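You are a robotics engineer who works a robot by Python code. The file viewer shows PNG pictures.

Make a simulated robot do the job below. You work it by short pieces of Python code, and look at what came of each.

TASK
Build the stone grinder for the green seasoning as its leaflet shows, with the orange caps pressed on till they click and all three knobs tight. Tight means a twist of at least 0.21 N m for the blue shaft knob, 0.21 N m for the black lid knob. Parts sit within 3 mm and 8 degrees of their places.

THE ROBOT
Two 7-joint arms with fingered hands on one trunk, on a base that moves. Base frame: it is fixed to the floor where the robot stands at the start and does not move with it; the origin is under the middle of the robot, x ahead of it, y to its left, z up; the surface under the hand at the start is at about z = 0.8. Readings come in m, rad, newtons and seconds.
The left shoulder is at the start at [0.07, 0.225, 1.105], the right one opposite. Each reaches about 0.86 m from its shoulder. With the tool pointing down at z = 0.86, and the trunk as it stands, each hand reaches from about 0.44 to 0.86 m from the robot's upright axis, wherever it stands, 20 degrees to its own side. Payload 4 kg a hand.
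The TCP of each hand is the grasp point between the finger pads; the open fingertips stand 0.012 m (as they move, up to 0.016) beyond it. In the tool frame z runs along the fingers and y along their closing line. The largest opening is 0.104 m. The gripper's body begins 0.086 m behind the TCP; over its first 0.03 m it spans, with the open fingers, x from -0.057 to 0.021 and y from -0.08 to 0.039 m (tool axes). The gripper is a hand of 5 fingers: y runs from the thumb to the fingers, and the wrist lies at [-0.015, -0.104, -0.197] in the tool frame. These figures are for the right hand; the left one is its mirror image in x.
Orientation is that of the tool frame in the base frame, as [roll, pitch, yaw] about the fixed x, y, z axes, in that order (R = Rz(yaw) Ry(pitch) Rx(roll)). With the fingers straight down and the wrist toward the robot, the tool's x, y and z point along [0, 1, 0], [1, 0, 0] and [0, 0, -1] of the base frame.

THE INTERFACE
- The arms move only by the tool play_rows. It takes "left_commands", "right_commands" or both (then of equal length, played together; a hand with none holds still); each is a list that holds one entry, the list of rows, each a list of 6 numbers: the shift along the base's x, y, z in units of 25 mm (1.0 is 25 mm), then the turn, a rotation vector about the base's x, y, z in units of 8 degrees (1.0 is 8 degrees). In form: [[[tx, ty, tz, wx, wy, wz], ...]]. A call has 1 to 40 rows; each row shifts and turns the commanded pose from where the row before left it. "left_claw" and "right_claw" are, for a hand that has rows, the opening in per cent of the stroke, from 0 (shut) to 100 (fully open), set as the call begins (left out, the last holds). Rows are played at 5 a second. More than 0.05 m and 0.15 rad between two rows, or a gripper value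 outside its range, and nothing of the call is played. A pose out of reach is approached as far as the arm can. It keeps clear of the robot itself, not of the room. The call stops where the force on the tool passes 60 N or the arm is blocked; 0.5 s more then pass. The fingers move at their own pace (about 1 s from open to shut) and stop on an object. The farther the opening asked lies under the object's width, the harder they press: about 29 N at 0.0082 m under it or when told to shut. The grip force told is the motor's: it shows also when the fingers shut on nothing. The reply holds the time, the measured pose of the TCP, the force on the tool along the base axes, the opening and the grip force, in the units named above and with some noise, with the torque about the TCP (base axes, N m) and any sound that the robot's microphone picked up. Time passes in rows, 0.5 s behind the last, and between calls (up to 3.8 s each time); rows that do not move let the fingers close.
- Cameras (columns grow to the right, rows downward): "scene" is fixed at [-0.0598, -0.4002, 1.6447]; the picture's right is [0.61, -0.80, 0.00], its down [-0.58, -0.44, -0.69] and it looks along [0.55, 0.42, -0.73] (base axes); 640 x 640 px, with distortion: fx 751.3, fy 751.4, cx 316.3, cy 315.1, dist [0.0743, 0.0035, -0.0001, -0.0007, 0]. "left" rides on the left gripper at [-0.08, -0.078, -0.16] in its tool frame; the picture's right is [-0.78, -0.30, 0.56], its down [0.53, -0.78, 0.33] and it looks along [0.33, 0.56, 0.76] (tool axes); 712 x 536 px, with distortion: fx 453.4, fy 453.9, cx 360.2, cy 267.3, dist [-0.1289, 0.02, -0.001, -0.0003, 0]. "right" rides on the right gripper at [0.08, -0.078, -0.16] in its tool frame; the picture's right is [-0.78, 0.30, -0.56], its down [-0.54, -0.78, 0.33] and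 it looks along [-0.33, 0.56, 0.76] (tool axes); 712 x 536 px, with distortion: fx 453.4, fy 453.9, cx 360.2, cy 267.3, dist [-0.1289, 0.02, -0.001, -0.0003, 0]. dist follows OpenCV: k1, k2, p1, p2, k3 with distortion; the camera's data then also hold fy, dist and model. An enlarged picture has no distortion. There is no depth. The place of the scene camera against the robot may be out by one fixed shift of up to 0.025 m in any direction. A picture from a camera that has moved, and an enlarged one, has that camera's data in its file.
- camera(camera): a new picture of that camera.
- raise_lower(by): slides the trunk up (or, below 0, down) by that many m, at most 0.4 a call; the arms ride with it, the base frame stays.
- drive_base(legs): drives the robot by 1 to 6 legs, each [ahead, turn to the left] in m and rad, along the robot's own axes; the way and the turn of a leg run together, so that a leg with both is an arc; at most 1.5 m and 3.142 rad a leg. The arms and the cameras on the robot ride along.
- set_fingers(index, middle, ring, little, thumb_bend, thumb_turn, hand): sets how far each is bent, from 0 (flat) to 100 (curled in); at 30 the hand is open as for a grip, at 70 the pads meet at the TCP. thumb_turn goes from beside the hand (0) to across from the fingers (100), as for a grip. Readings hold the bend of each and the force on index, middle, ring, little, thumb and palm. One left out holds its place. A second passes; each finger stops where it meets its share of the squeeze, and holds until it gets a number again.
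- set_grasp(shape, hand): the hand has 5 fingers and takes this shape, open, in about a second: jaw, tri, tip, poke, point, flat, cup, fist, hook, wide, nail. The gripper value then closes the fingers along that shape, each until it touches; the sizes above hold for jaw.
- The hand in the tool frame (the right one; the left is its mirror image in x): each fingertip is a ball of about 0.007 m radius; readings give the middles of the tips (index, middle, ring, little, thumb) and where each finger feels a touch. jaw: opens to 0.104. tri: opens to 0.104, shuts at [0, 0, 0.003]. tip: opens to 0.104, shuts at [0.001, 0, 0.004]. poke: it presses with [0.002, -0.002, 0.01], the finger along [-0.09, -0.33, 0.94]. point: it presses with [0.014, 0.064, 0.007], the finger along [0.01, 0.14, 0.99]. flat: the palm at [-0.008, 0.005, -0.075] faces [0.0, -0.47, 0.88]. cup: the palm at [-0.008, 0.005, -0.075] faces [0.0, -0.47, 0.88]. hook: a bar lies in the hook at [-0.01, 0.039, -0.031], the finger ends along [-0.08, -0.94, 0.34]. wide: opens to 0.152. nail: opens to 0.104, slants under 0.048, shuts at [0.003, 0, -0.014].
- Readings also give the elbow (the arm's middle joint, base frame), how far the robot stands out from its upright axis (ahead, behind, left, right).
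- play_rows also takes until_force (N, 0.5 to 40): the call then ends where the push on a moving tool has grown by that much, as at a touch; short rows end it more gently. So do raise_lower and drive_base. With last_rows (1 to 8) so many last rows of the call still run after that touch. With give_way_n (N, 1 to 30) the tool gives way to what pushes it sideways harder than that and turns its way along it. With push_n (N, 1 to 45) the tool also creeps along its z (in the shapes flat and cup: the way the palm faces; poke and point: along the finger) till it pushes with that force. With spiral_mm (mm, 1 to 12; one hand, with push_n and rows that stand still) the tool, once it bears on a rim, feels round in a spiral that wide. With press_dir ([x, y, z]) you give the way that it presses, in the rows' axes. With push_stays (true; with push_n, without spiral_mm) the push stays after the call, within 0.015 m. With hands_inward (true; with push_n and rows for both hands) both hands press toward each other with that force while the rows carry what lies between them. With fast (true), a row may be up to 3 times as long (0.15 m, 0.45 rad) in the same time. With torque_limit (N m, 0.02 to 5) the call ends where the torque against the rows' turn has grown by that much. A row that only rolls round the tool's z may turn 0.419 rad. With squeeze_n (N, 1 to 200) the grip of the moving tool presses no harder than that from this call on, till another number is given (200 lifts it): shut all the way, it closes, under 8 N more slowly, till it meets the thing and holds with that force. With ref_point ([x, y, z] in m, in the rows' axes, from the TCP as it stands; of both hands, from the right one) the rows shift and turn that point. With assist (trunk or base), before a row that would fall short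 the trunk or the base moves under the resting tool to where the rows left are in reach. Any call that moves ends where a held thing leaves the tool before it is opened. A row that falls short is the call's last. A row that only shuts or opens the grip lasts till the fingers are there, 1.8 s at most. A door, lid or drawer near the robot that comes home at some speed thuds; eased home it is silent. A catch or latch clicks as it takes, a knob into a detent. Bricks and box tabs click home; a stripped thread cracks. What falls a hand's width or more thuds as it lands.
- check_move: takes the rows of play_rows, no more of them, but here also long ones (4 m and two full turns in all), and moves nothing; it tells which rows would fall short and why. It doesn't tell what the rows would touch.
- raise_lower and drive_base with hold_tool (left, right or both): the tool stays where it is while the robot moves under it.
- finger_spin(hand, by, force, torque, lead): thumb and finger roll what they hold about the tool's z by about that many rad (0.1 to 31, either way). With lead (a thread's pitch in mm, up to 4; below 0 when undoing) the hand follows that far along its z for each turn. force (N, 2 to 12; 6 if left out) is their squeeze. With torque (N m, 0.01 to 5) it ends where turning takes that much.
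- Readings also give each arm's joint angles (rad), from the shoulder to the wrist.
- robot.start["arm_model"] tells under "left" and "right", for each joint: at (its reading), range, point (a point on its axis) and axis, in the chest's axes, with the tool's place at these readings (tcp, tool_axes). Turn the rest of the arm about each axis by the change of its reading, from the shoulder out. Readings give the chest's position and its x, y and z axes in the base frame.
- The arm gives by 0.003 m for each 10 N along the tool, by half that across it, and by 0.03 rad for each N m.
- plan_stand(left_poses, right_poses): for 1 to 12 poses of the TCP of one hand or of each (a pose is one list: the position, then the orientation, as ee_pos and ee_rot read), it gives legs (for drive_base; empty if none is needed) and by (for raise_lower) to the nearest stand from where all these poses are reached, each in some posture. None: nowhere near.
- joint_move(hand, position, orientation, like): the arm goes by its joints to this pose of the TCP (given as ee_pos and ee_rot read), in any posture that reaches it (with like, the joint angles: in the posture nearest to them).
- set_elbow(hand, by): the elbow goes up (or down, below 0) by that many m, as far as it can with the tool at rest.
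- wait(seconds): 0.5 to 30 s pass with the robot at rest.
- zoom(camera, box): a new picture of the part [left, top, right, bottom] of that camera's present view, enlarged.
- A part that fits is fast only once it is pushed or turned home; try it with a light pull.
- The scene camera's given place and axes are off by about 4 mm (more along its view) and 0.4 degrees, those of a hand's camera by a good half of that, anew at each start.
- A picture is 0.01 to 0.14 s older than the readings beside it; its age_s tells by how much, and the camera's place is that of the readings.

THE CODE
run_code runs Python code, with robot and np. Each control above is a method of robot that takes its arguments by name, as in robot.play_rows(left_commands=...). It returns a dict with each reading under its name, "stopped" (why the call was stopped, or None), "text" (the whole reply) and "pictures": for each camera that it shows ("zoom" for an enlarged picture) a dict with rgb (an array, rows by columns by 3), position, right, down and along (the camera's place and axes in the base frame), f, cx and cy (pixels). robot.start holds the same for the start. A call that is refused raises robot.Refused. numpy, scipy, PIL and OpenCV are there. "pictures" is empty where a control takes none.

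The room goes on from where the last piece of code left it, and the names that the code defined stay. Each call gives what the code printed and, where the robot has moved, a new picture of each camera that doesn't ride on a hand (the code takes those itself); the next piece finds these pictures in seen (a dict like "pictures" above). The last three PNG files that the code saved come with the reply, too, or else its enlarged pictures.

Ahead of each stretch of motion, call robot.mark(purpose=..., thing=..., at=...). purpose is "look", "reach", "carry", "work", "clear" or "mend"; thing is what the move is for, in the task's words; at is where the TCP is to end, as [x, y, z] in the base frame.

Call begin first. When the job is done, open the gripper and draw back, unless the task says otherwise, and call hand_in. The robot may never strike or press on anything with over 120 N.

Request:
begin()

```text
The code runs in /workdir/runs/start0.
t: 0.0
left_ee_pos: [0.5961, 0.1357, 1.1704]
left_ee_rot: [3.14, 0.0, 1.571]
left_force: [-0.2, -0.3, -0.6]
left_ft_torque: [0.02, -0.04, 0.0]
left_grip_width: 0.1036
left_gripper_force: 0.1
left_shape: jaw
left_bend: [30.0, 30.0, 30.0, 30.0, 30.0, 97.0]
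left_finger forces: [0.1, 0.0, 0.0, 0.0, 0.0, 0.0]
left_fingertips: [[-0.0057, 0.0577, 0.0031], [0.0111, 0.0592, 0.0043], [0.0277, 0.0603, 0.0004], [0.0432, 0.0572, -0.018], [-0.0001, -0.0601, 0.0016]]
left_joint angles: [1.62, 0.354, -0.74, 1.471, 0.888, -2.011, 0.717]
left_elbow: [0.3828, 0.3248, 1.1376]
right_ee_pos: [0.5049, -0.3426, 1.1564]
right_ee_rot: [-3.141, 0.002, 1.573]
right_force: [0.3, 0.1, 0.1]
right_ft_torque: [-0.02, 0.0, -0.03]
right_grip_width: 0.1036
right_gripper_force: 0.0
right_shape: jaw
right_bend: [30.0, 30.0, 30.0, 30.0, 30.0, 97.0]
right_finger forces: [0.0, 0.1, 0.0, 0.1, 0.1, 0.1]
right_fingertips: [[0.0058, 0.0583, 0.0027], [-0.0113, 0.0586, 0.0036], [-0.0276, 0.0594, 0.0002], [-0.0433, 0.0571, -0.019], [0.0, -0.0592, 0.0024]]
right_joint angles: [-0.162, 2.21, 0.511, 1.78, 1.944, -1.119, 0.525]
right_elbow: [0.1184, -0.4833, 1.3063]
trunk travel left (down, up): [-0.6, 0.34]
robot x, y, heading: [-0.0003, 0.0002, 0.003]
stands out: [0.672, 0.27, 0.406, 0.564]
chest position: [-0.0001, -0.0002, 1.1042]
chest axes: [[1.0, 0.0, -0.0002], [0.0, 1.0, 0.0001], [0.0002, -0.0001, 1.0]]
at 0 s; pictures: scene
```

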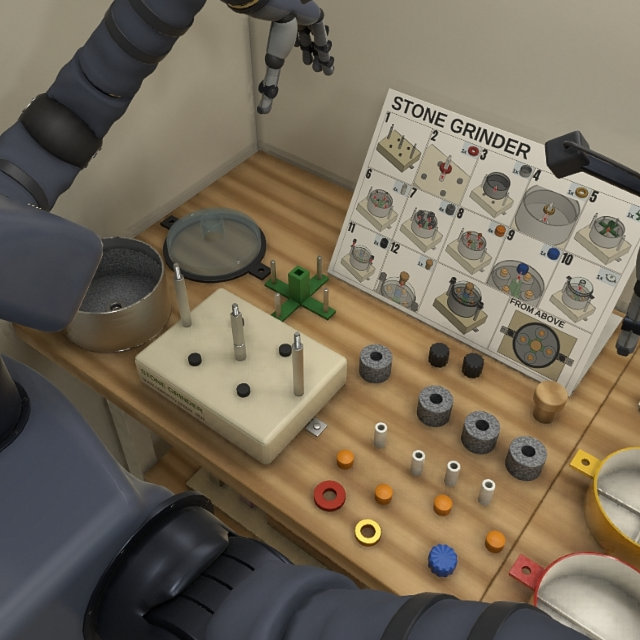

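```python
from PIL import Image
import cv2
print(robot.start.keys())
print(robot.start['arm_model'])
def save(p,name):
    Image.fromarray(np.asarray(p['rgb']).astype(np.uint8)).save(name)
r=robot.zoom(camera='scene',box=[320,80,640,400])
print(r['text'])
p=r['pictures']['zoom']; print({k:v for k,v in p.items() if k!='rgb'}, p['rgb'].shape)
save(p,'a.png')
r=robot.camera(camera='left'); save(r['pictures']['left'],'l.png');print({k:v for k,v in r['pictures']['left'].items() if k!='rgb'})
r=robot.camera(camera='right'); save(r['pictures']['right'],'r.png')
```

```text
dict_keys(['stopped', 'text', 't', 'left_ee_pos', 'left_ee_rot', 'left_force', 'left_ft_torque', 'left_grip_width', 'left_gripper_force', 'left_shape', 'left_bend', 'left_finger forces', 'left_fingertips', 'left_joint angles', 'left_elbow', 'right_ee_pos', 'right_ee_rot', 'right_force', 'right_ft_torque', 'right_grip_width', 'right_gripper_force', 'right_shape', 'right_bend', 'right_finger forces', 'right_fingertips', 'right_joint angles', 'right_elbow', 'trunk travel left (down, up)', 'robot x, y, heading', 'stands out', 'chest position', 'chest axes', 'pictures', 'arm_model'])
{'left': {'at': [1.62036, 0.355, -0.73985, 1.47201, 0.88767, -2.0101, 0.71698], 'range': [[-1.15192, 2.96706], [-0.40143, 2.56563], [-2.56563, 2.56563], [0.03491, 2.51327], [-2.86234, 2.86234], [-2.00713, 2.00713], [-3.00197, 3.00197]], 'point': [[0.0698, 0.1551, 0.0001], [0.0698, 0.2251, 0.0001], [0.1625, 0.2595, 0.0047], [0.3828, 0.3272, 0.0304], [0.4297, 0.2763, 0.1043], [0.4906, 0.151, 0.2624], [0.5237, 0.151, 0.2185]], 'axis': [[0.0, -1.0, 0.0001], [-0.0497, 0.0001, 0.9988], [-0.9365, -0.3476, -0.0466], [0.2899, -0.6925, -0.6606], [-0.2888, 0.5947, -0.7503], [-0.5247, -0.7538, -0.3955], [-0.6019, 0.0, 0.7985]], 'slides': [False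, False, False, False, False, False, False], 'tcp': [0.595, 0.136, 0.0652], 'tool_axes': [[0.0, 1.0, 0.0], [1.0, 0.0, 0.0002], [0.0002, 0.0, -1.0]]}, 'right': {'at': [-0.16319, 2.20906, 0.51191, 1.77954, 1.9443, -1.11893, 0.52587], 'range': [[-1.15192, 2.96706], [-0.40143, 2.56563], [-2.56563, 2.56563], [0.03491, 2.51327], [-2.86234, 2.86234], [-2.00713, 2.00713], [-3.00197, 3.00197]], 'point': [[0.0698, -0.1549, 0.0001], [0.0698, -0.2249, 0.0001], [0.0794, -0.3044, 0.0583], [0.1202, -0.4841, 0.1991], [0.2136, -0.4538, 0.2234], [0.3999, -0.3585, 0.2486], [0.4331, -0.3585, 0.2047]], 'axis': [[0.0, -1.0, 0.0001], [-0.9868, 0.0, 0.1622], [0.0967, -0.8031, 0.588], [-0.3697, 0.5195, 0.7704], [0.884, 0.4519, 0.1196], [0.4012, -0.8648, 0.3021], [0.6019, 0.0003, -0.7986]], 'slides': [False, False, False, False, False, False, False], 'tcp': [0.5044, -0.3435, 0.0514], 'tool_axes': [[-0.0004, 1.0, 0.0], [1.0, 0.0004, 0.0001], [0.0001, 0.0, -1.0]]}}
2.01 times; it has an f, cx and cy of its own
{'position': array([-0.0598, -0.4002,  1.6447]), 'right': array([ 0.6063, -0.7952,  0.    ]), 'down': array([-0.5785, -0.4411, -0.6861]), 'along': array([ 0.5456,  0.416 , -0.7275]), 'f': 1511.2, 'cx': -5.1, 'cy': 469.3, 'age_s': 0.095} (640, 640, 3)
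{'position': array([0.5198, 0.0548, 1.3279]), 'right': array([-0.2957, -0.7755, -0.5578]), 'down': array([-0.7771,  0.5349, -0.3318]), 'along': array([ 0.5556,  0.3353, -0.7608]), 'f': 453.4, 'cx': 360.2, 'cy': 267.3, 'fy': 453.9, 'dist': array([-0.1289,  0.02  , -0.001 , -0.0003,  0.    ]), 'model': 'radial', 'age_s': 0.038}
at 0 s; pictures: a.png, l.png, r.png
```

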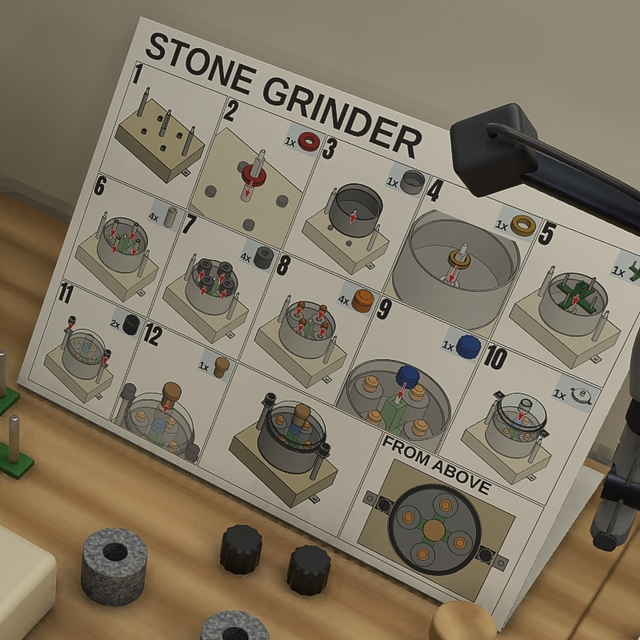

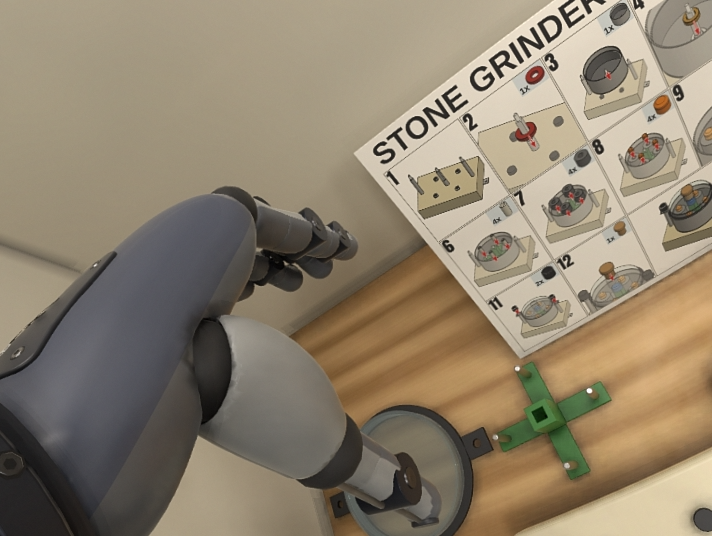

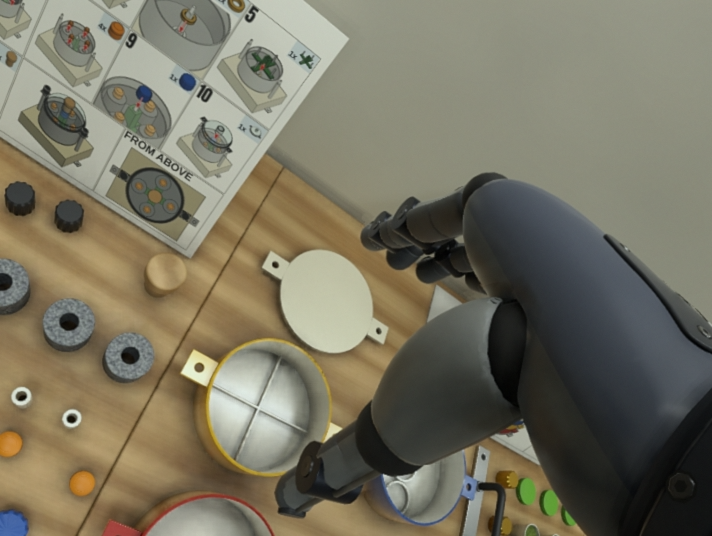

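```python
def Z(cam,box,name):
    r=robot.zoom(camera=cam,box=box); p=r['pictures']['zoom']; save(p,name); return p
Z('scene',[365,105,495,235],'a.png');Z('scene',[470,140,610,280],'b.png');Z('scene',[325,170,465,310],'c.png')
```

```text
at 0 s; pictures: a.png, b.png, c.png
```

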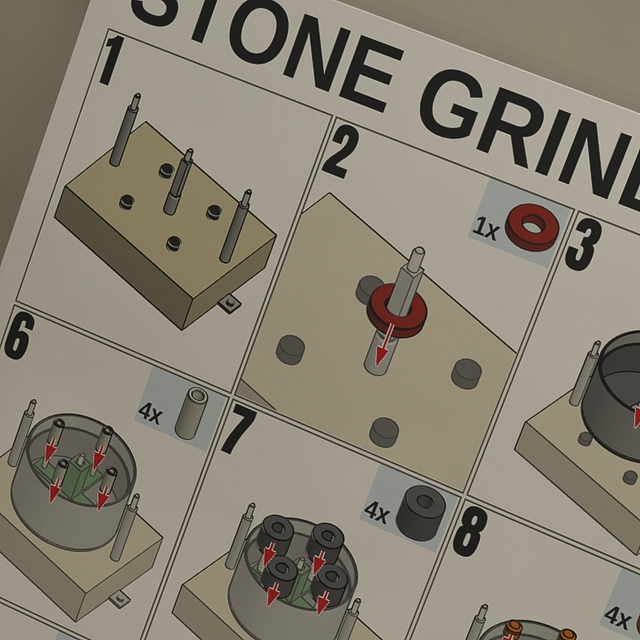

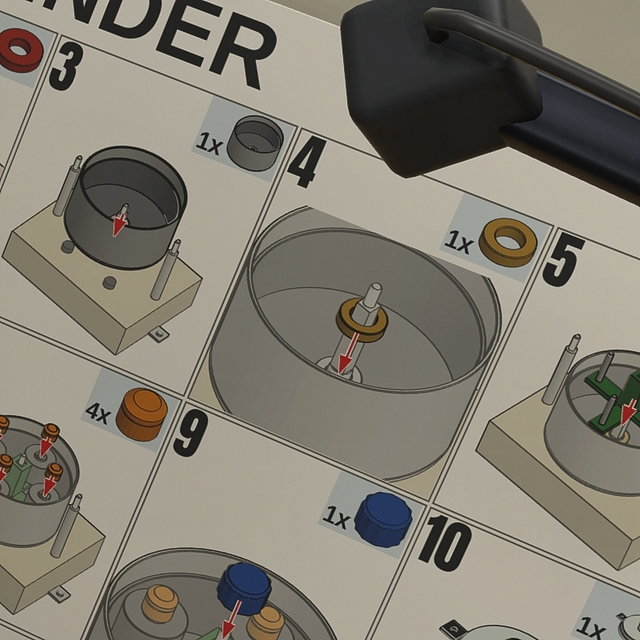

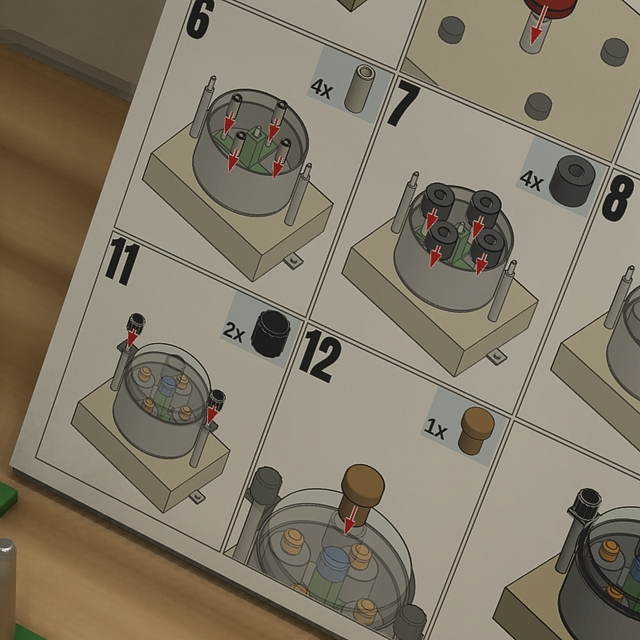

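```python
Z('scene',[400,230,520,350],'a.png');Z('scene',[480,220,630,370],'b.png');Z('scene',[530,170,640,280],'c.png')
```

```text
at 0 s; pictures: a.png, b.png, c.png
```

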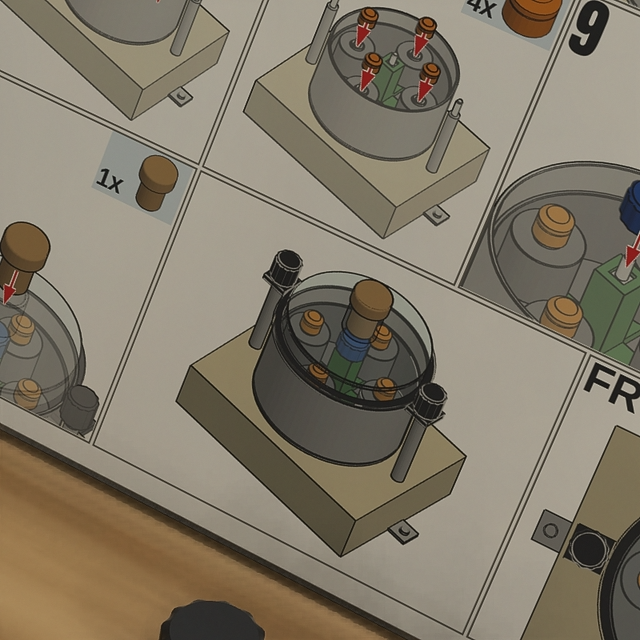

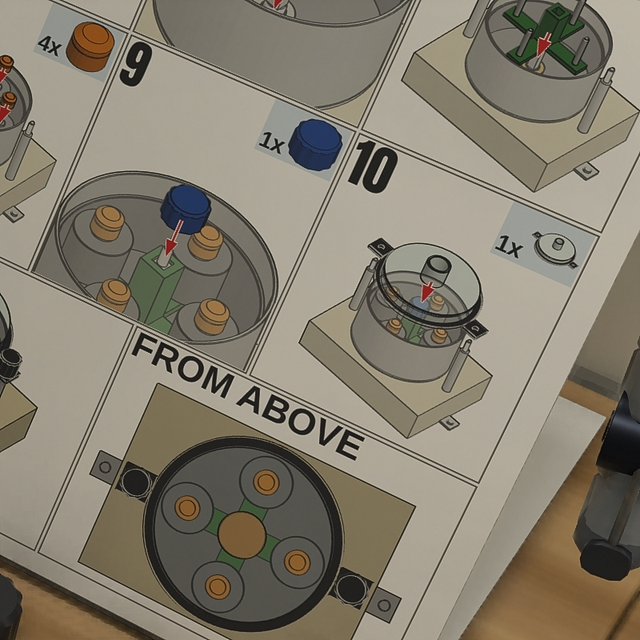

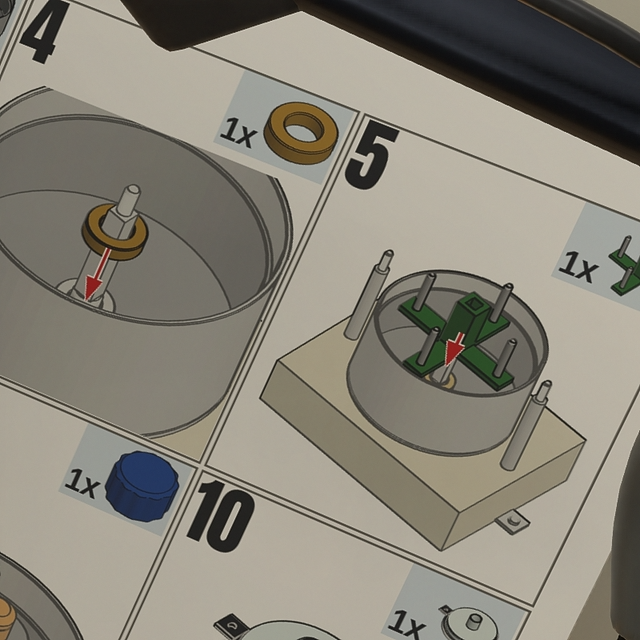

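```python
Z('scene',[50,180,350,480],'a.png');Z('scene',[300,320,580,600],'b.png');Z('scene',[140,190,350,400],'c.png')
```

```text
at 0 s; pictures: a.png, b.png, c.png
```

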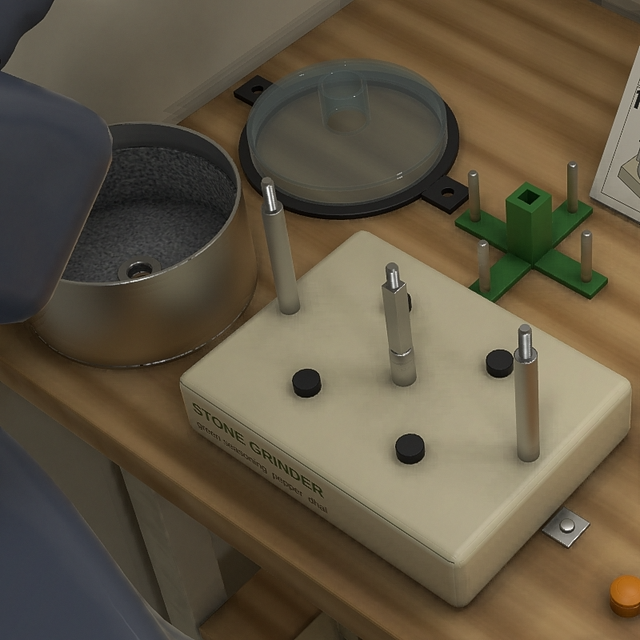

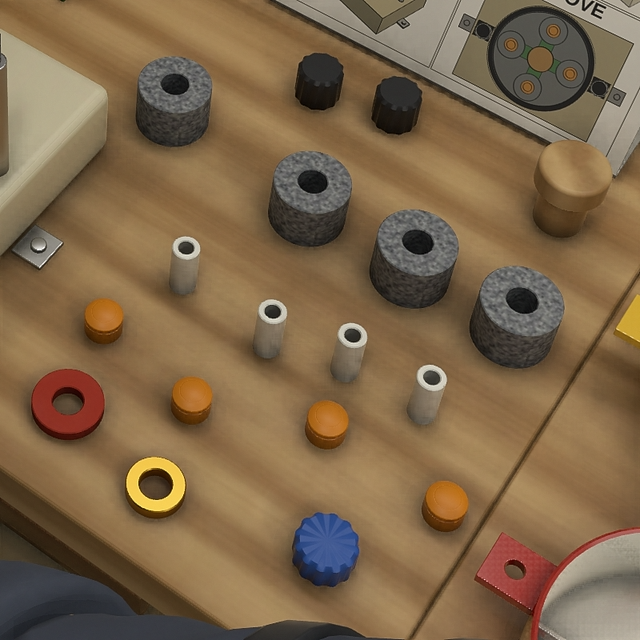

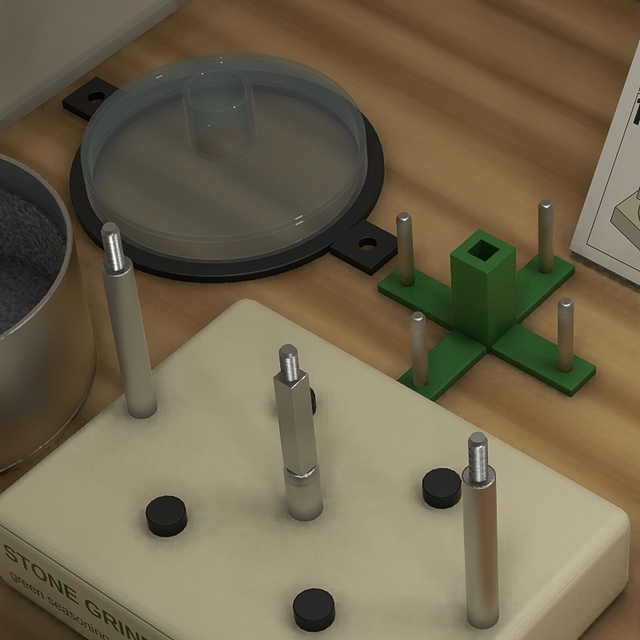

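```python
import time
from scipy.spatial.transform import Rotation as Rot
from scipy.optimize import least_squares
np.set_printoptions(precision=4,suppress=True,linewidth=150)
def norm_xy(p,uv):
    uv=np.asarray(uv,float).reshape(-1,2)
    if 'dist' in p and p['dist'] is not None:
        K=np.array([[p['f'],0,p['cx']],[0,p.get('fy',p['f']),p['cy']],[0,0,1]])
        return cv2.undistortPointsIter(uv.reshape(-1,1,2),K,np.asarray(p['dist'],float),None,None,(cv2.TERM_CRITERIA_COUNT|cv2.TERM_CRITERIA_EPS,50,1e-10)).reshape(-1,2)
    return (uv-[p['cx'],p['cy']])/p['f']
def axes(p):
    M=np.array([p['right'],p['down'],p['along']],float).T
    U,S,Vt=np.linalg.svd(M); return U@Vt
def ray(p,uv):
    n=norm_xy(p,uv)[0]; d=axes(p)@np.array([n[0],n[1],1]); return np.array(p['position'],float),d/np.linalg.norm(d)
def onz(p,uv,z):
    o,d=ray(p,uv); return o+d*(z-o[2])/d[2]
def proj(p,P):
    P=np.asarray(P,float).reshape(-1,3); c=(P-p['position'])@axes(p)
    x=c[:,0]/c[:,2]; y=c[:,1]/c[:,2]
    if 'dist' in p and p['dist'] is not None:
        k1,k2,p1,p2,k3=p['dist']; r2=x*x+y*y; f=1+k1*r2+k2*r2*r2+k3*r2**3
        x,y=x*f+2*p1*x*y+p2*(r2+2*x*x), y*f+p1*(r2+2*y*y)+2*p2*x*y
    return np.stack([x*p['f']+p['cx'],y*p.get('fy',p['f'])+p['cy']],1)
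def tri(obs):
    A=np.zeros((3,3));b=np.zeros(3);rs=[ray(p,uv) for p,uv in obs]
    for o,d in rs:
        M=np.eye(3)-np.outer(d,d);A+=M;b+=M@o
    X=np.linalg.solve(A,b)
    return X,[round(float(np.linalg.norm(np.cross(X-o,d)))*1000,2) for o,d in rs]
S0=robot.camera(camera='scene')['pictures']['scene']
L0=robot.camera(camera='left')['pictures']['left']
R0=robot.camera(camera='right')['pictures']['right']
print({k:v for k,v in S0.items() if k!='rgb'})
LZ1=Z('left',[440,330,640,530],'a.png')
RZ1=Z('right',[0,160,220,380],'b.png')
RZ2=Z('right',[0,330,206,536],'c.png')
print(LZ1['rgb'].shape,RZ1['rgb'].shape)
```

```text
{'position': array([-0.0598, -0.4002,  1.6447]), 'right': array([ 0.6063, -0.7952,  0.    ]), 'down': array([-0.5785, -0.4411, -0.6861]), 'along': array([ 0.5456,  0.416 , -0.7275]), 'f': 751.3, 'cx': 316.3, 'cy': 315.1, 'fy': 751.4, 'dist': array([ 0.0743,  0.0035, -0.0001, -0.0007,  0.    ]), 'model': 'radial', 'age_s': 0.095}
(539, 712, 3) (539, 712, 3)
at 0 s; pictures: a.png, b.png, c.png
```

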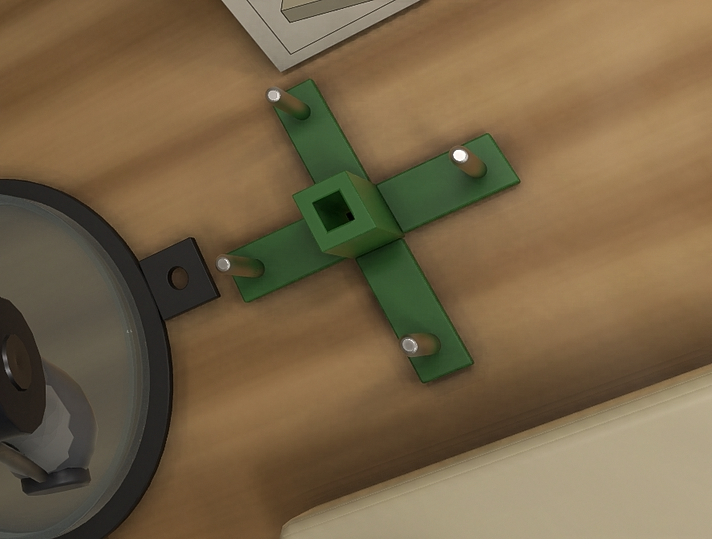

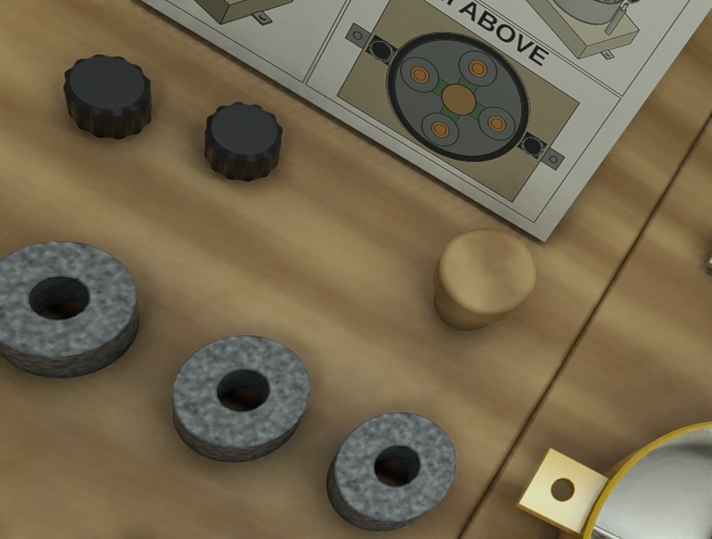

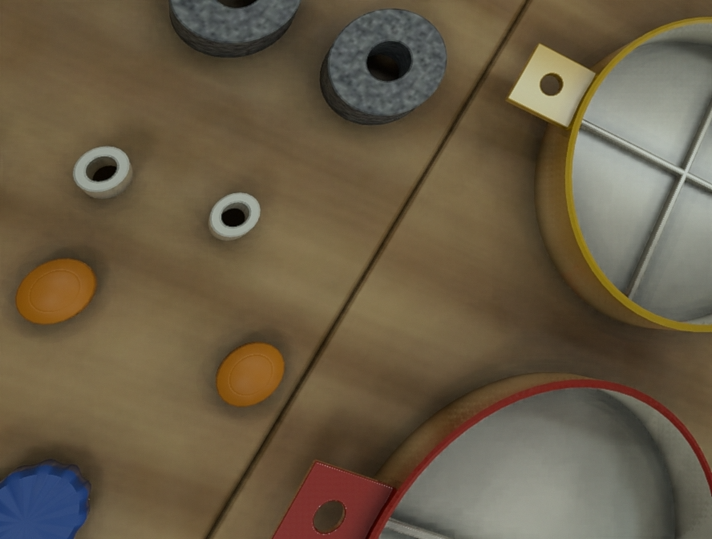

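```python
SZa=Z('scene',[240,230,347,337],'a.png')
SZb=Z('scene',[410,330,517,437],'b.png')
SZc=Z('scene',[450,400,557,507],'c.png')
```

```text
at 0 s; pictures: a.png, b.png, c.png
```

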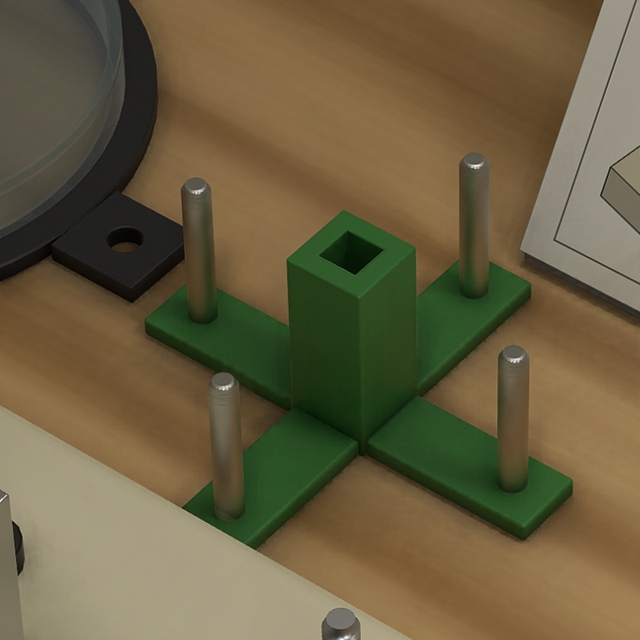

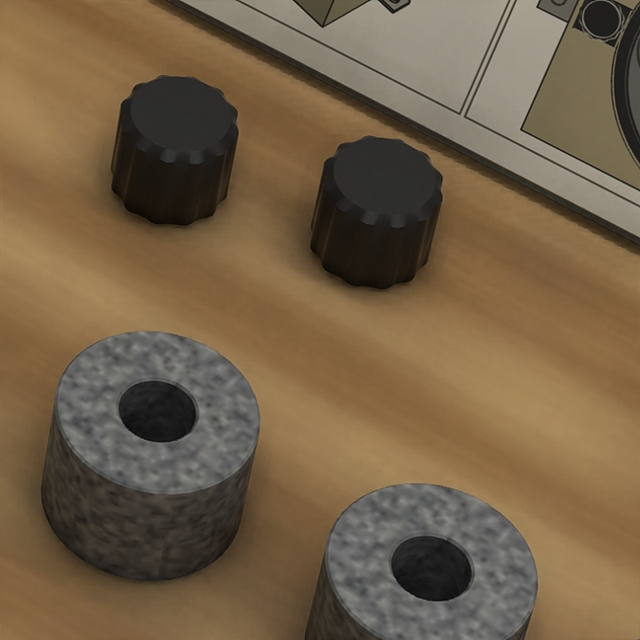

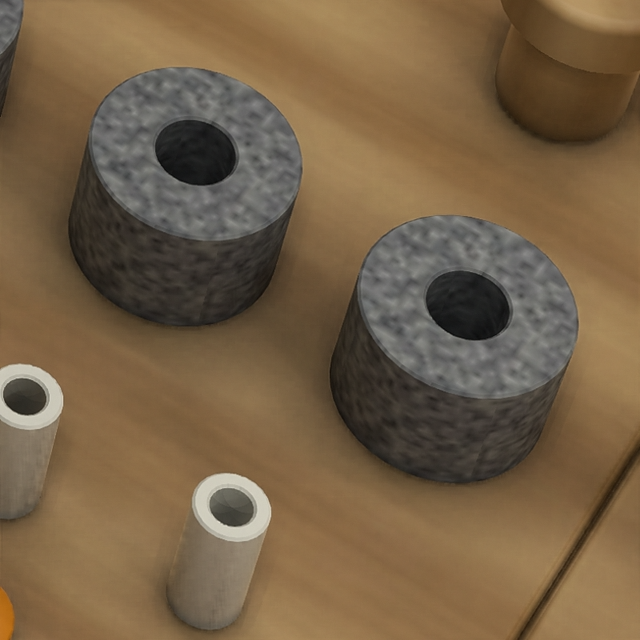

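```python
SZd=Z('scene',[410,470,545,605],'a.png')
SZe=Z('scene',[300,440,410,550],'b.png')
SZf=Z('scene',[520,370,627,477],'c.png')
```

```text
at 0 s; pictures: a.png, b.png, c.png
```

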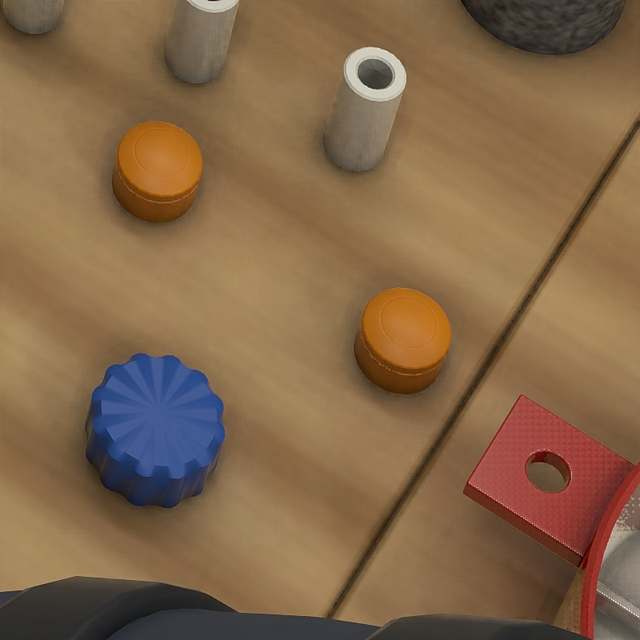

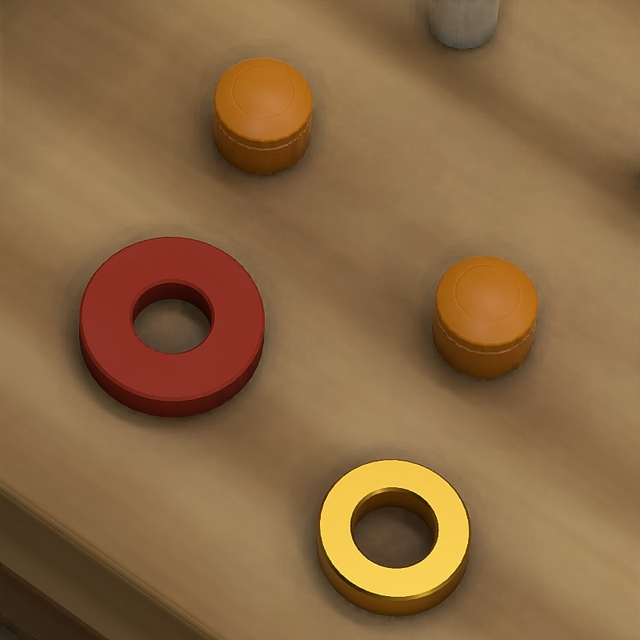

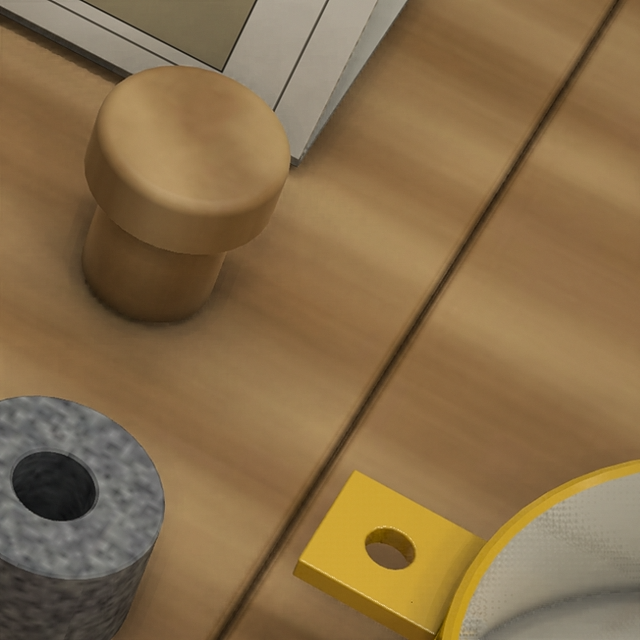

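```python
SZg=Z('scene',[180,290,290,400],'a.png')
SZh=Z('scene',[245,320,365,440],'b.png')
SZi=Z('scene',[125,245,245,365],'c.png')
```

```text
at 0 s; pictures: a.png, b.png, c.png
```

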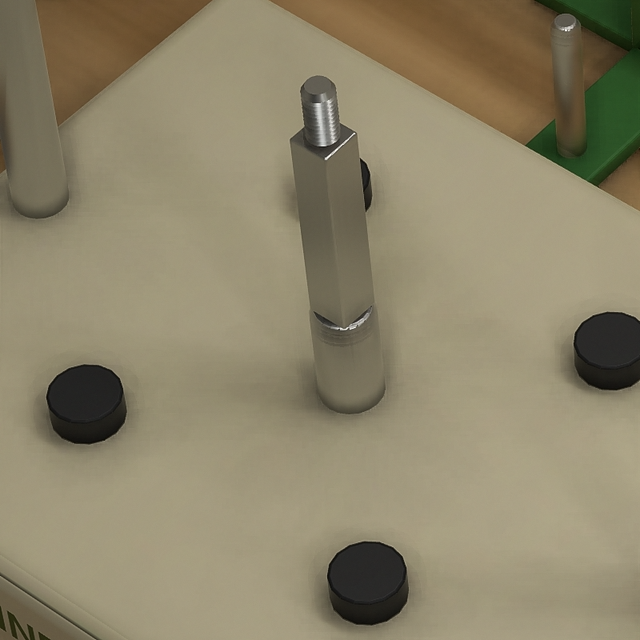

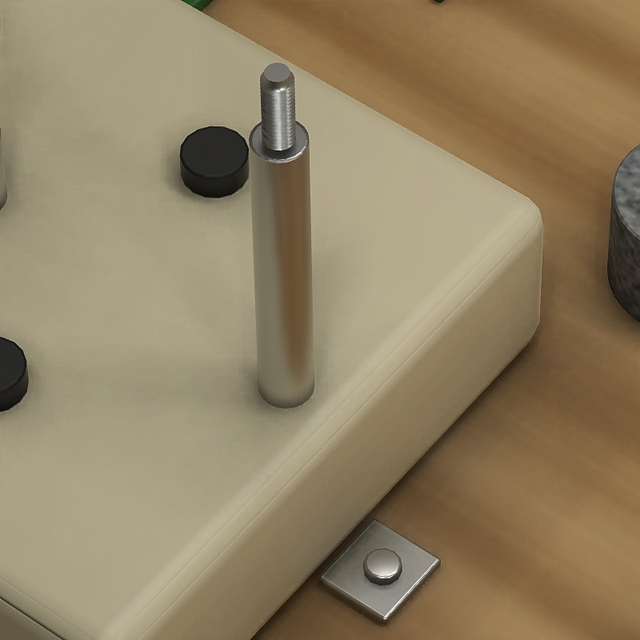

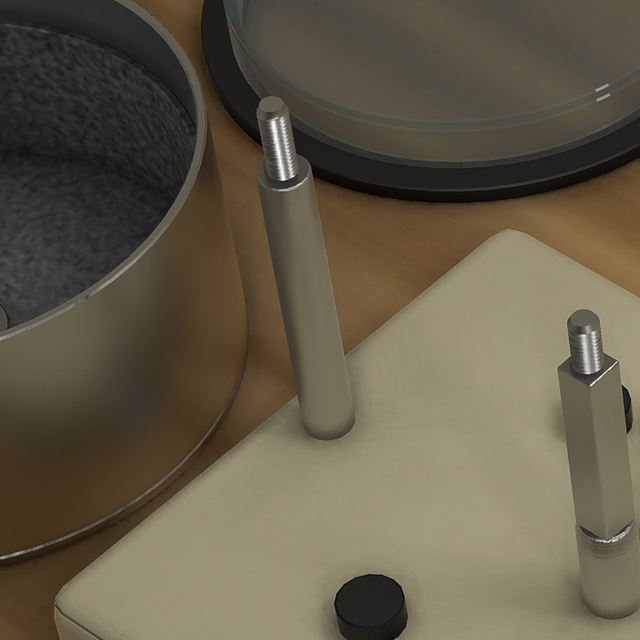

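```python
OBS={
'pin+x':[(LZ1,(273,96),'L'),(SZa,(473,159),'S')],
'pin-y':[(LZ1,(460,156),'L'),(SZa,(514,353),'S')],
'pin+y':[(LZ1,(223,264),'L'),(SZa,(195,185),'S')],
'pin-x':[(LZ1,(409,345),'L'),(SZa,(223,380),'S')],
'lidear':[(LZ1,(179,278),'L'),(SZa,(125,240),'S')],
'h++':[(LZ1,(293,194),'L'),(SZa,(345,210),'S')],
'h+-':[(LZ1,(348,171),'L'),(SZa,(415,247),'S')],
'h--':[(LZ1,(378,229),'L'),(SZa,(359,296),'S')],
'h-+':[(LZ1,(327,256),'L'),(SZa,(288,260),'S')],
'k1':[(RZ1,(107,82),'R'),(SZb,(181,113),'S')],
'k2':[(RZ1,(244,128),'R'),(SZb,(386,175),'S')],
'st2':[(RZ1,(59,297),'R'),(SZb,(158,411),'S')],
'st3':[(RZ1,(243,389),'R'),(SZb,(432,568),'S')],
'st4':[(RZ1,(397,466),'R'),(SZc,(468,304),'S')],
'year':[(RZ1,(562,489),'R'),(SZf,(390,546),'S')],
'sl3':[(RZ2,(102,168),'R'),(SZc,(25,396),'S')],
'sl4':[(RZ2,(235,214),'R'),(SZc,(232,506),'S')],
'rear':[(RZ2,(330,517),'R'),(SZd,(549,471),'S')],
}
for k,v in OBS.items(): print(k,*tri([(p,uv) for p,uv,c in v]))
LZ2=Z('left',[520,20,712,212],'a.png')
RZ3=Z('right',[0,0,220,166],'b.png')
SZj=Z('scene',[420,180,580,340],'c.png')
```

```text
pin+x [0.652  0.1404 0.8332] [2.75, 2.75]
pin-y [0.5973 0.0858 0.8359] [2.77, 2.77]
pin+y [0.5981 0.1931 0.8346] [3.55, 3.55]
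pin-x [0.544  0.1388 0.8372] [3.39, 3.39]
lidear [0.6082 0.2297 0.7865] [3.83, 3.83]
h++ [0.6105 0.1514 0.8394] [2.99, 2.99]
h+- [0.609  0.1266 0.8412] [2.65, 2.65]
h-- [0.5848 0.1268 0.8421] [3.27, 3.27]
h-+ [0.5835 0.1496 0.843 ] [3.66, 3.66]
k1 [ 0.6254 -0.098   0.8084] [8.75, 8.75]
k2 [ 0.643  -0.1461  0.8007] [8.32, 8.32]
st2 [ 0.5365 -0.1439  0.8164] [8.1, 8.1]
st3 [ 0.5382 -0.215   0.8108] [7.16, 7.16]
st4 [ 0.5385 -0.2826  0.8096] [5.94, 5.94]
year [ 0.56   -0.3489  0.8196] [4.81, 4.81]
sl3 [ 0.4558 -0.2182  0.8186] [7.05, 7.05]
sl4 [ 0.459  -0.2663  0.8171] [6.5, 6.5]
rear [ 0.3795 -0.3538  0.8312] [5.44, 5.44]
at 0 s; pictures: a.png, b.png, c.png
```

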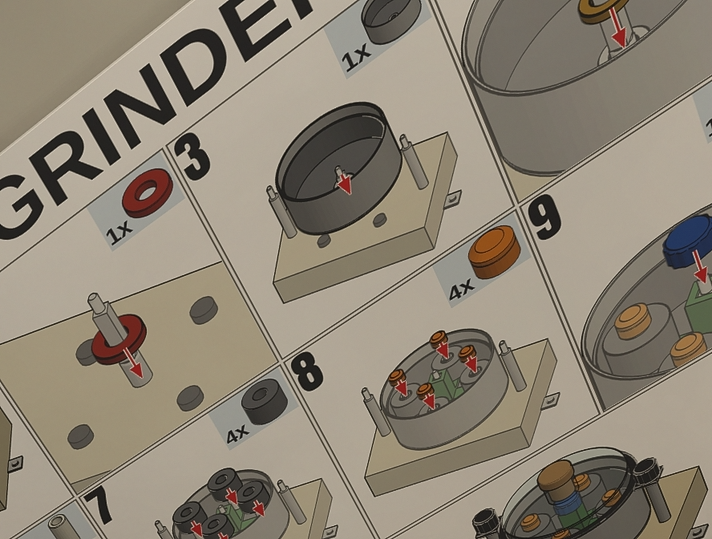

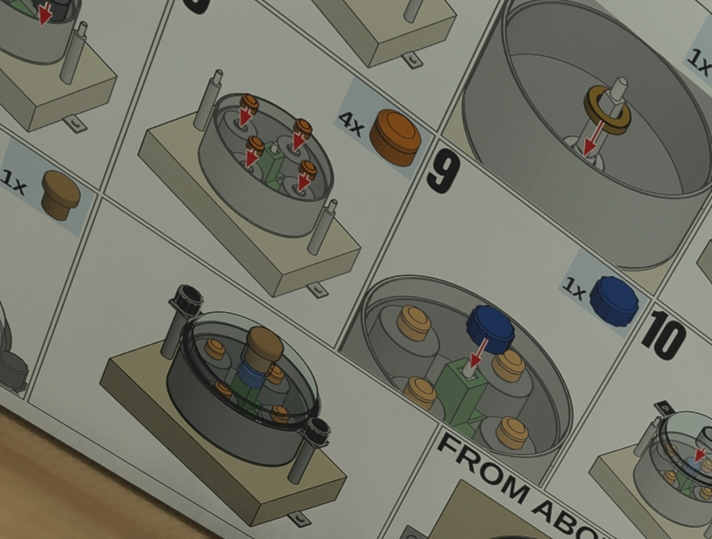

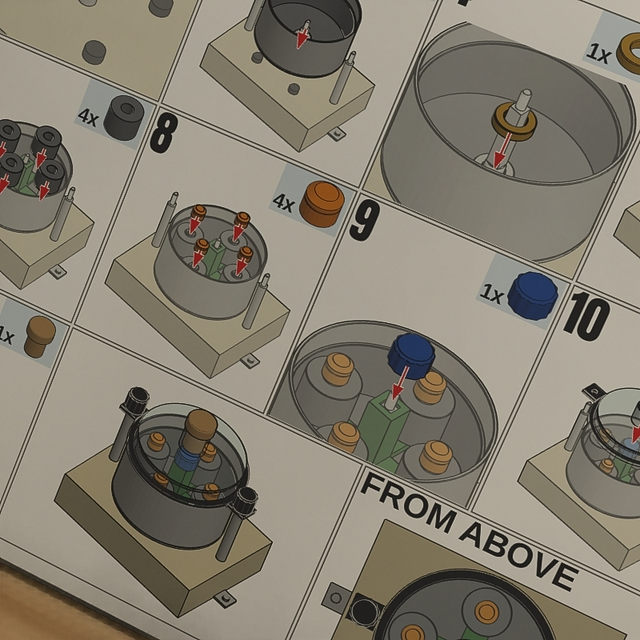

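```python
OBS.update({
'g1':[(LZ2,(522,206),'L'),(RZ3,(438,134),'R'),(SZj,(352,189),'S')],
'a4':[(LZ2,(624,49),'L'),(RZ3,(586,157),'R'),(SZj,(496,170),'S')],
'a9':[(LZ2,(703,286),'L'),(RZ3,(472,368),'R'),(SZj,(394,399),'S')],
't8':[(LZ2,(551,401),'L'),(RZ3,(318,290),'R'),(SZj,(251,361),'S')],
't3':[(LZ2,(453,199),'L'),(RZ3,(413,61),'R'),(SZj,(337,134),'S')],
'g2':[(LZ2,(281,361),'L'),(SZj,(160,105),'S')],
'g3':[(RZ3,(654,299),'R'),(SZj,(566,283),'S')],
'g4':[(RZ3,(102,195),'R'),(SZj,(73,326),'S')],
})
CAL={'S':np.zeros(6),'L':np.zeros(6),'R':np.zeros(6)}
def fix(p,c,cal=None):
    x=(cal or CAL)[c]; q=dict(p); A=axes(p)
    q['position']=np.array(p['position'])+A@x[:3]
    B=A@Rot.from_rotvec(x[3:]).as_matrix()
    q['right'],q['down'],q['along']=B[:,0],B[:,1],B[:,2]
    return q
def bundle(OBS,cons=None,pose_sig=None):
    keys=list(OBS); X0=np.array([tri([(fix(p,c),uv) for p,uv,c in OBS[k]])[0] for k in keys])
    sig={'S':np.array([.015]*3+[.005]*3),'L':np.array([.0015,.0015,.002]+[.003]*3),'R':np.array([.0015,.0015,.002]+[.003]*3)}
    def unpack(x): return {'S':x[:6],'L':x[6:12],'R':x[12:18]},dict(zip(keys,x[18:].reshape(-1,3)))
    def res(x):
        cal,X=unpack(x); r=[cal[c]/sig[c] for c in cal]; cache={}
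        for k in keys:
            for p,uv,c in OBS[k]:
                if id(p) not in cache: cache[id(p)]=fix(p,c,cal)
                r.append((proj(cache[id(p)],X[k])[0]-uv)/1.5)
        if cons: r.append(np.array(cons(X)))
        return np.concatenate(r)
    s=least_squares(res,np.concatenate([CAL['S'],CAL['L'],CAL['R'],X0.ravel()]),x_scale=0.01,loss='soft_l1')
    cal,X=unpack(s.x); cov=np.linalg.pinv(s.jac.T@s.jac)
    return cal,X,s,np.sqrt(np.diag(cov))
def cons(X):
    r=[]
    for g in (['pin+x','pin-y','pin+y','pin-x'],['h++','h+-','h--','h-+'],['k1','k2'],['st2','st3','st4'],['sl3','sl4']):
        m=np.mean([X[k][2] for k in g]); r+=[(X[k][2]-m)/0.0002 for k in g]
    return r
cal,X,s,sd=bundle(OBS,cons)
print(cal,s.cost,sd[:18]); 
for i,k in enumerate(X): print(k,X[k],sd[18+3*i:21+3*i])
print(axes(S0)@cal['S'][:3])
CAL=cal
```

```text
{'S': array([-0.0008, -0.0087,  0.0088,  0.006 , -0.004 ,  0.0042]), 'L': array([-0.0009, -0.0007, -0.0018,  0.0004, -0.0002, -0.0026]), 'R': array([-0.0008,  0.0008,  0.0018, -0.0027,  0.0018, -0.0011])} 15.483666938324955 [0.0045 0.006  0.0069 0.0051 0.0039 0.0033 0.0018 0.0015 0.0026 0.0028 0.0029 0.0036 0.0016 0.0017 0.0025 0.0038 0.0031 0.0027]
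pin+x [0.6436 0.1371 0.8615] [0.003  0.0031 0.0058]
pin-y [0.5923 0.0854 0.8615] [0.0026 0.0026 0.0058]
pin+y [0.5924 0.1884 0.8615] [0.0026 0.0035 0.0058]
pin-x [0.5413 0.137  0.8615] [0.0023 0.0031 0.0058]
lidear [0.6019 0.2236 0.8153] [0.0029 0.004  0.0066]
h++ [0.6037 0.1476 0.8675] [0.0027 0.0032 0.0057]
h+- [0.603  0.1245 0.8675] [0.0027 0.003  0.0057]
h-- [0.5802 0.1249 0.8675] [0.0025 0.003  0.0057]
h-+ [0.5794 0.147  0.8676] [0.0026 0.0032 0.0057]
k1 [ 0.6146 -0.1008  0.8345] [0.0032 0.0019 0.0066]
k2 [ 0.6269 -0.149   0.8345] [0.0033 0.0019 0.0067]
st2 [ 0.5297 -0.1447  0.8417] [0.0025 0.0018 0.0066]
st3 [ 0.5289 -0.2137  0.8417] [0.0025 0.0021 0.0066]
st4 [ 0.5288 -0.2778  0.8417] [0.0026 0.0025 0.0066]
year [ 0.5476 -0.3405  0.8541] [0.0028 0.0031 0.0067]
sl3 [ 0.4525 -0.2157  0.8436] [0.0022 0.0021 0.0067]
sl4 [ 0.4551 -0.2619  0.8436] [0.0023 0.0024 0.0067]
rear [ 0.3796 -0.3456  0.8545] [0.0024 0.0031 0.0066]
g1 [ 0.7528 -0.1105  0.9706] [0.0038 0.0019 0.0047]
a4 [ 0.7679 -0.1507  0.9892] [0.0039 0.0019 0.0045]
a9 [ 0.7244 -0.1501  0.9141] [0.0036 0.0019 0.0053]
t8 [ 0.7191 -0.0979  0.9075] [0.0035 0.0019 0.0053]
t3 [ 0.7623 -0.0954  0.9816] [0.0038 0.0018 0.0046]
g2 [ 0.7557 -0.0311  0.9681] [0.0038 0.0019 0.0047]
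g3 [ 0.7546 -0.189   0.9677] [0.0069 0.0023 0.0071]
g4 [ 0.7098 -0.0317  0.895 ] [0.0043 0.0024 0.0063]
[ 0.0093  0.0081 -0.0004]
at 0 s; pictures: none, as the robot has not moved
```

```python
def S(p): return fix(p,'S')
def zvert(p,uv,xy):
    o,d=ray(p,uv); t=np.dot(np.array(xy)[:2]-o[:2],d[:2])/np.dot(d[:2],d[:2]); return o+d*t
def dist(p,a,b,z): return np.linalg.norm(onz(p,a,z)-onz(p,b,z))
# stone: top ellipse left/right, bottom front
a=S(SZc)
print('stone top D',dist(a,(358,290),(578,320),0.8417),'hole',dist(a,(426,298),(511,310),0.8417))
def cyl_h(p,topc,ztop,D,uvfront):
    C=onz(p,topc,ztop); v=p['position'][:2]-C[:2]; v/=np.linalg.norm(v)
    return zvert(p,uvfront,C[:2]+v*D/2)[2]
print('stone bottom z',cyl_h(a,(468,304),0.8417,0.040,(425,481)))
print('sleeve D',dist(a,(193,501),(271,512),0.8436),dist(a,(208,503),(256,510),0.8436),cyl_h(a,(232,506),0.8436,0.014,(200,629)))
a=S(SZb); print('knob D',dist(a,(122,118),(239,128),0.833),cyl_h(a,(181,113),0.8345,0.024,(163,226)))
a=S(SZa); print('pin base',zvert(a,(513,481),X['pin-y']),'hub bottom',zvert(a,(362,455),X['h--']),'pin D',dist(a,(499,370),(530,370),0.858))
print('hole',[onz(a,u,0.8675) for u in [(349,230),(384,250),(355,275),(320,255)]])
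print('arm',[onz(a,u,0.815) for u in [(572,479),(526,527)]], zvert(a,(526,540),onz(a,(526,527),0.815)))
```

```text
stone top D 0.045115097467470604 hole 0.017431611126973803
stone bottom z 0.8043713232804409
sleeve D 0.015499506318171714 0.009538889011759245 0.806956421233287
knob D 0.02764598468066367 0.8066412267106733
pin base [0.5923 0.0855 0.8156] hub bottom [0.58   0.1251 0.8107] pin D 0.007716601578931499
hole [array([0.5979, 0.1418, 0.8675]), array([0.5974, 0.1302, 0.8675]), array([0.5857, 0.1304, 0.8675]), array([0.5862, 0.142 , 0.8675])]
arm [array([0.6024, 0.0741, 0.815 ]), array([0.5817, 0.0734, 0.815 ])] [0.5817 0.0734 0.8102]
at 0 s; pictures: none, as the robot has not moved
```

```python
zt=0.810
a=S(SZe)
for nm,c,l,r,il,ir,fr,zz in [('red',(172,318),(80,316),(264,320),(132,316),(214,318),(172,417),0.818),('brass',(394,528),(319,526),(469,530),(351,527),(438,529),(392,616),0.817)]:
    D=dist(a,l,r,zz); print(nm,onz(a,c,zz),D,dist(a,il,ir,zz),cyl_h(a,c,zz,D,fr))
D=dist(a,(215,102),(313,104),0.826);print('cap1',onz(a,(264,100),0.826),D,cyl_h(a,(264,100),0.826,D,(262,175)))
print('cap2',onz(a,(487,300),0.826))
a=S(SZd);print('cap3',onz(a,(160,159),0.826),'cap4',onz(a,(407,328),0.826))
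D=dist(a,(90,404),(224,422),0.830);print('blue',onz(a,(157,410),0.832),D,cyl_h(a,(157,410),0.832,D,(145,507)))
a=S(SZh)
# base: right corner
print('tab',onz(a,(381,569),zt+0.002), 'corner bottom',onz(a,(538,335),zt))
cb=onz(a,(538,335),zt); print('corner top',zvert(a,(540,205),cb))
for zb in (0.855,0.860):
    print(zb)
    a=S(SZh); P=onz(a,(286,386),zb); print('postR',P,dist(a,(258,385),(314,385),zb),zvert(a,(280,141),P),zvert(a,(277,72),P))
    a=S(SZg); P=onz(a,(350,386),zb); print('shaft',P,dist(a,(316,388),(385,384),zb),zvert(a,(343,312),P),zvert(a,(324,139),P),zvert(a,(318,85),P))
    print('pads',[onz(a,u,zb+0.008) for u in [(85,393),(367,571),(609,340)]])
    a=S(SZi); P=onz(a,(328,420),zb); print('postL',P,zvert(a,(285,173),P),zvert(a,(270,104),P))
SZk=Z('scene',[50,215,190,355],'a.png')
SZl=Z('scene',[150,180,280,310],'b.png')
SZm=Z('scene',[340,330,470,480],'c.png')
```

```text
red [ 0.3405 -0.1087  0.818 ] 0.039089667324558736 0.01742425570129234 0.8112690875869657
brass [ 0.3295 -0.1736  0.817 ] 0.030710014012905778 0.017812960961860438 0.8091988230321854
cap1 [ 0.392  -0.0955  0.826 ] 0.02142250173104104 0.8128083743246183
cap2 [ 0.3803 -0.1619  0.826 ]
cap3 [ 0.4111 -0.2273  0.826 ] cap4 [ 0.4075 -0.2994  0.826 ]
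blue [ 0.3491 -0.2625  0.832 ] 0.03196391851889782 0.8142092920542814
tab [ 0.4142 -0.0323  0.812 ] corner bottom [ 0.5001 -0.0191  0.81  ]
corner top [ 0.4997 -0.0185  0.863 ]
0.855
postR [0.4197 0.0012 0.855 ] 0.013886955635678188 [0.4202 0.0007 0.9469] [0.4201 0.0008 0.9707]
shaft [0.4203 0.1042 0.855 ] 0.01633020222607242 [0.4206 0.1039 0.8814] [0.4209 0.1036 0.9395] [0.421  0.1035 0.9567]
pads [array([0.3765, 0.1474, 0.863 ]), array([0.3765, 0.0598, 0.863 ]), array([0.4633, 0.0596, 0.863 ])]
postL [0.4204 0.2062 0.855 ] [0.4212 0.2055 0.9463] [0.4209 0.2058 0.97  ]
0.86
postR [ 0.4167 -0.0013  0.86  ] 0.013798980215859607 [ 0.4172 -0.0018  0.9513] [ 0.4171 -0.0017  0.9749]
shaft [0.4173 0.1011 0.86  ] 0.01622674856536732 [0.4176 0.1008 0.8862] [0.4179 0.1005 0.944 ] [0.418  0.1004 0.9611]
pads [array([0.3737, 0.144 , 0.868 ]), array([0.3737, 0.0569, 0.868 ]), array([0.46  , 0.0567, 0.868 ])]
postL [0.4174 0.2024 0.86  ] [0.4182 0.2018 0.9507] [0.4179 0.202  0.9743]
at 0 s; pictures: a.png, b.png, c.png
```

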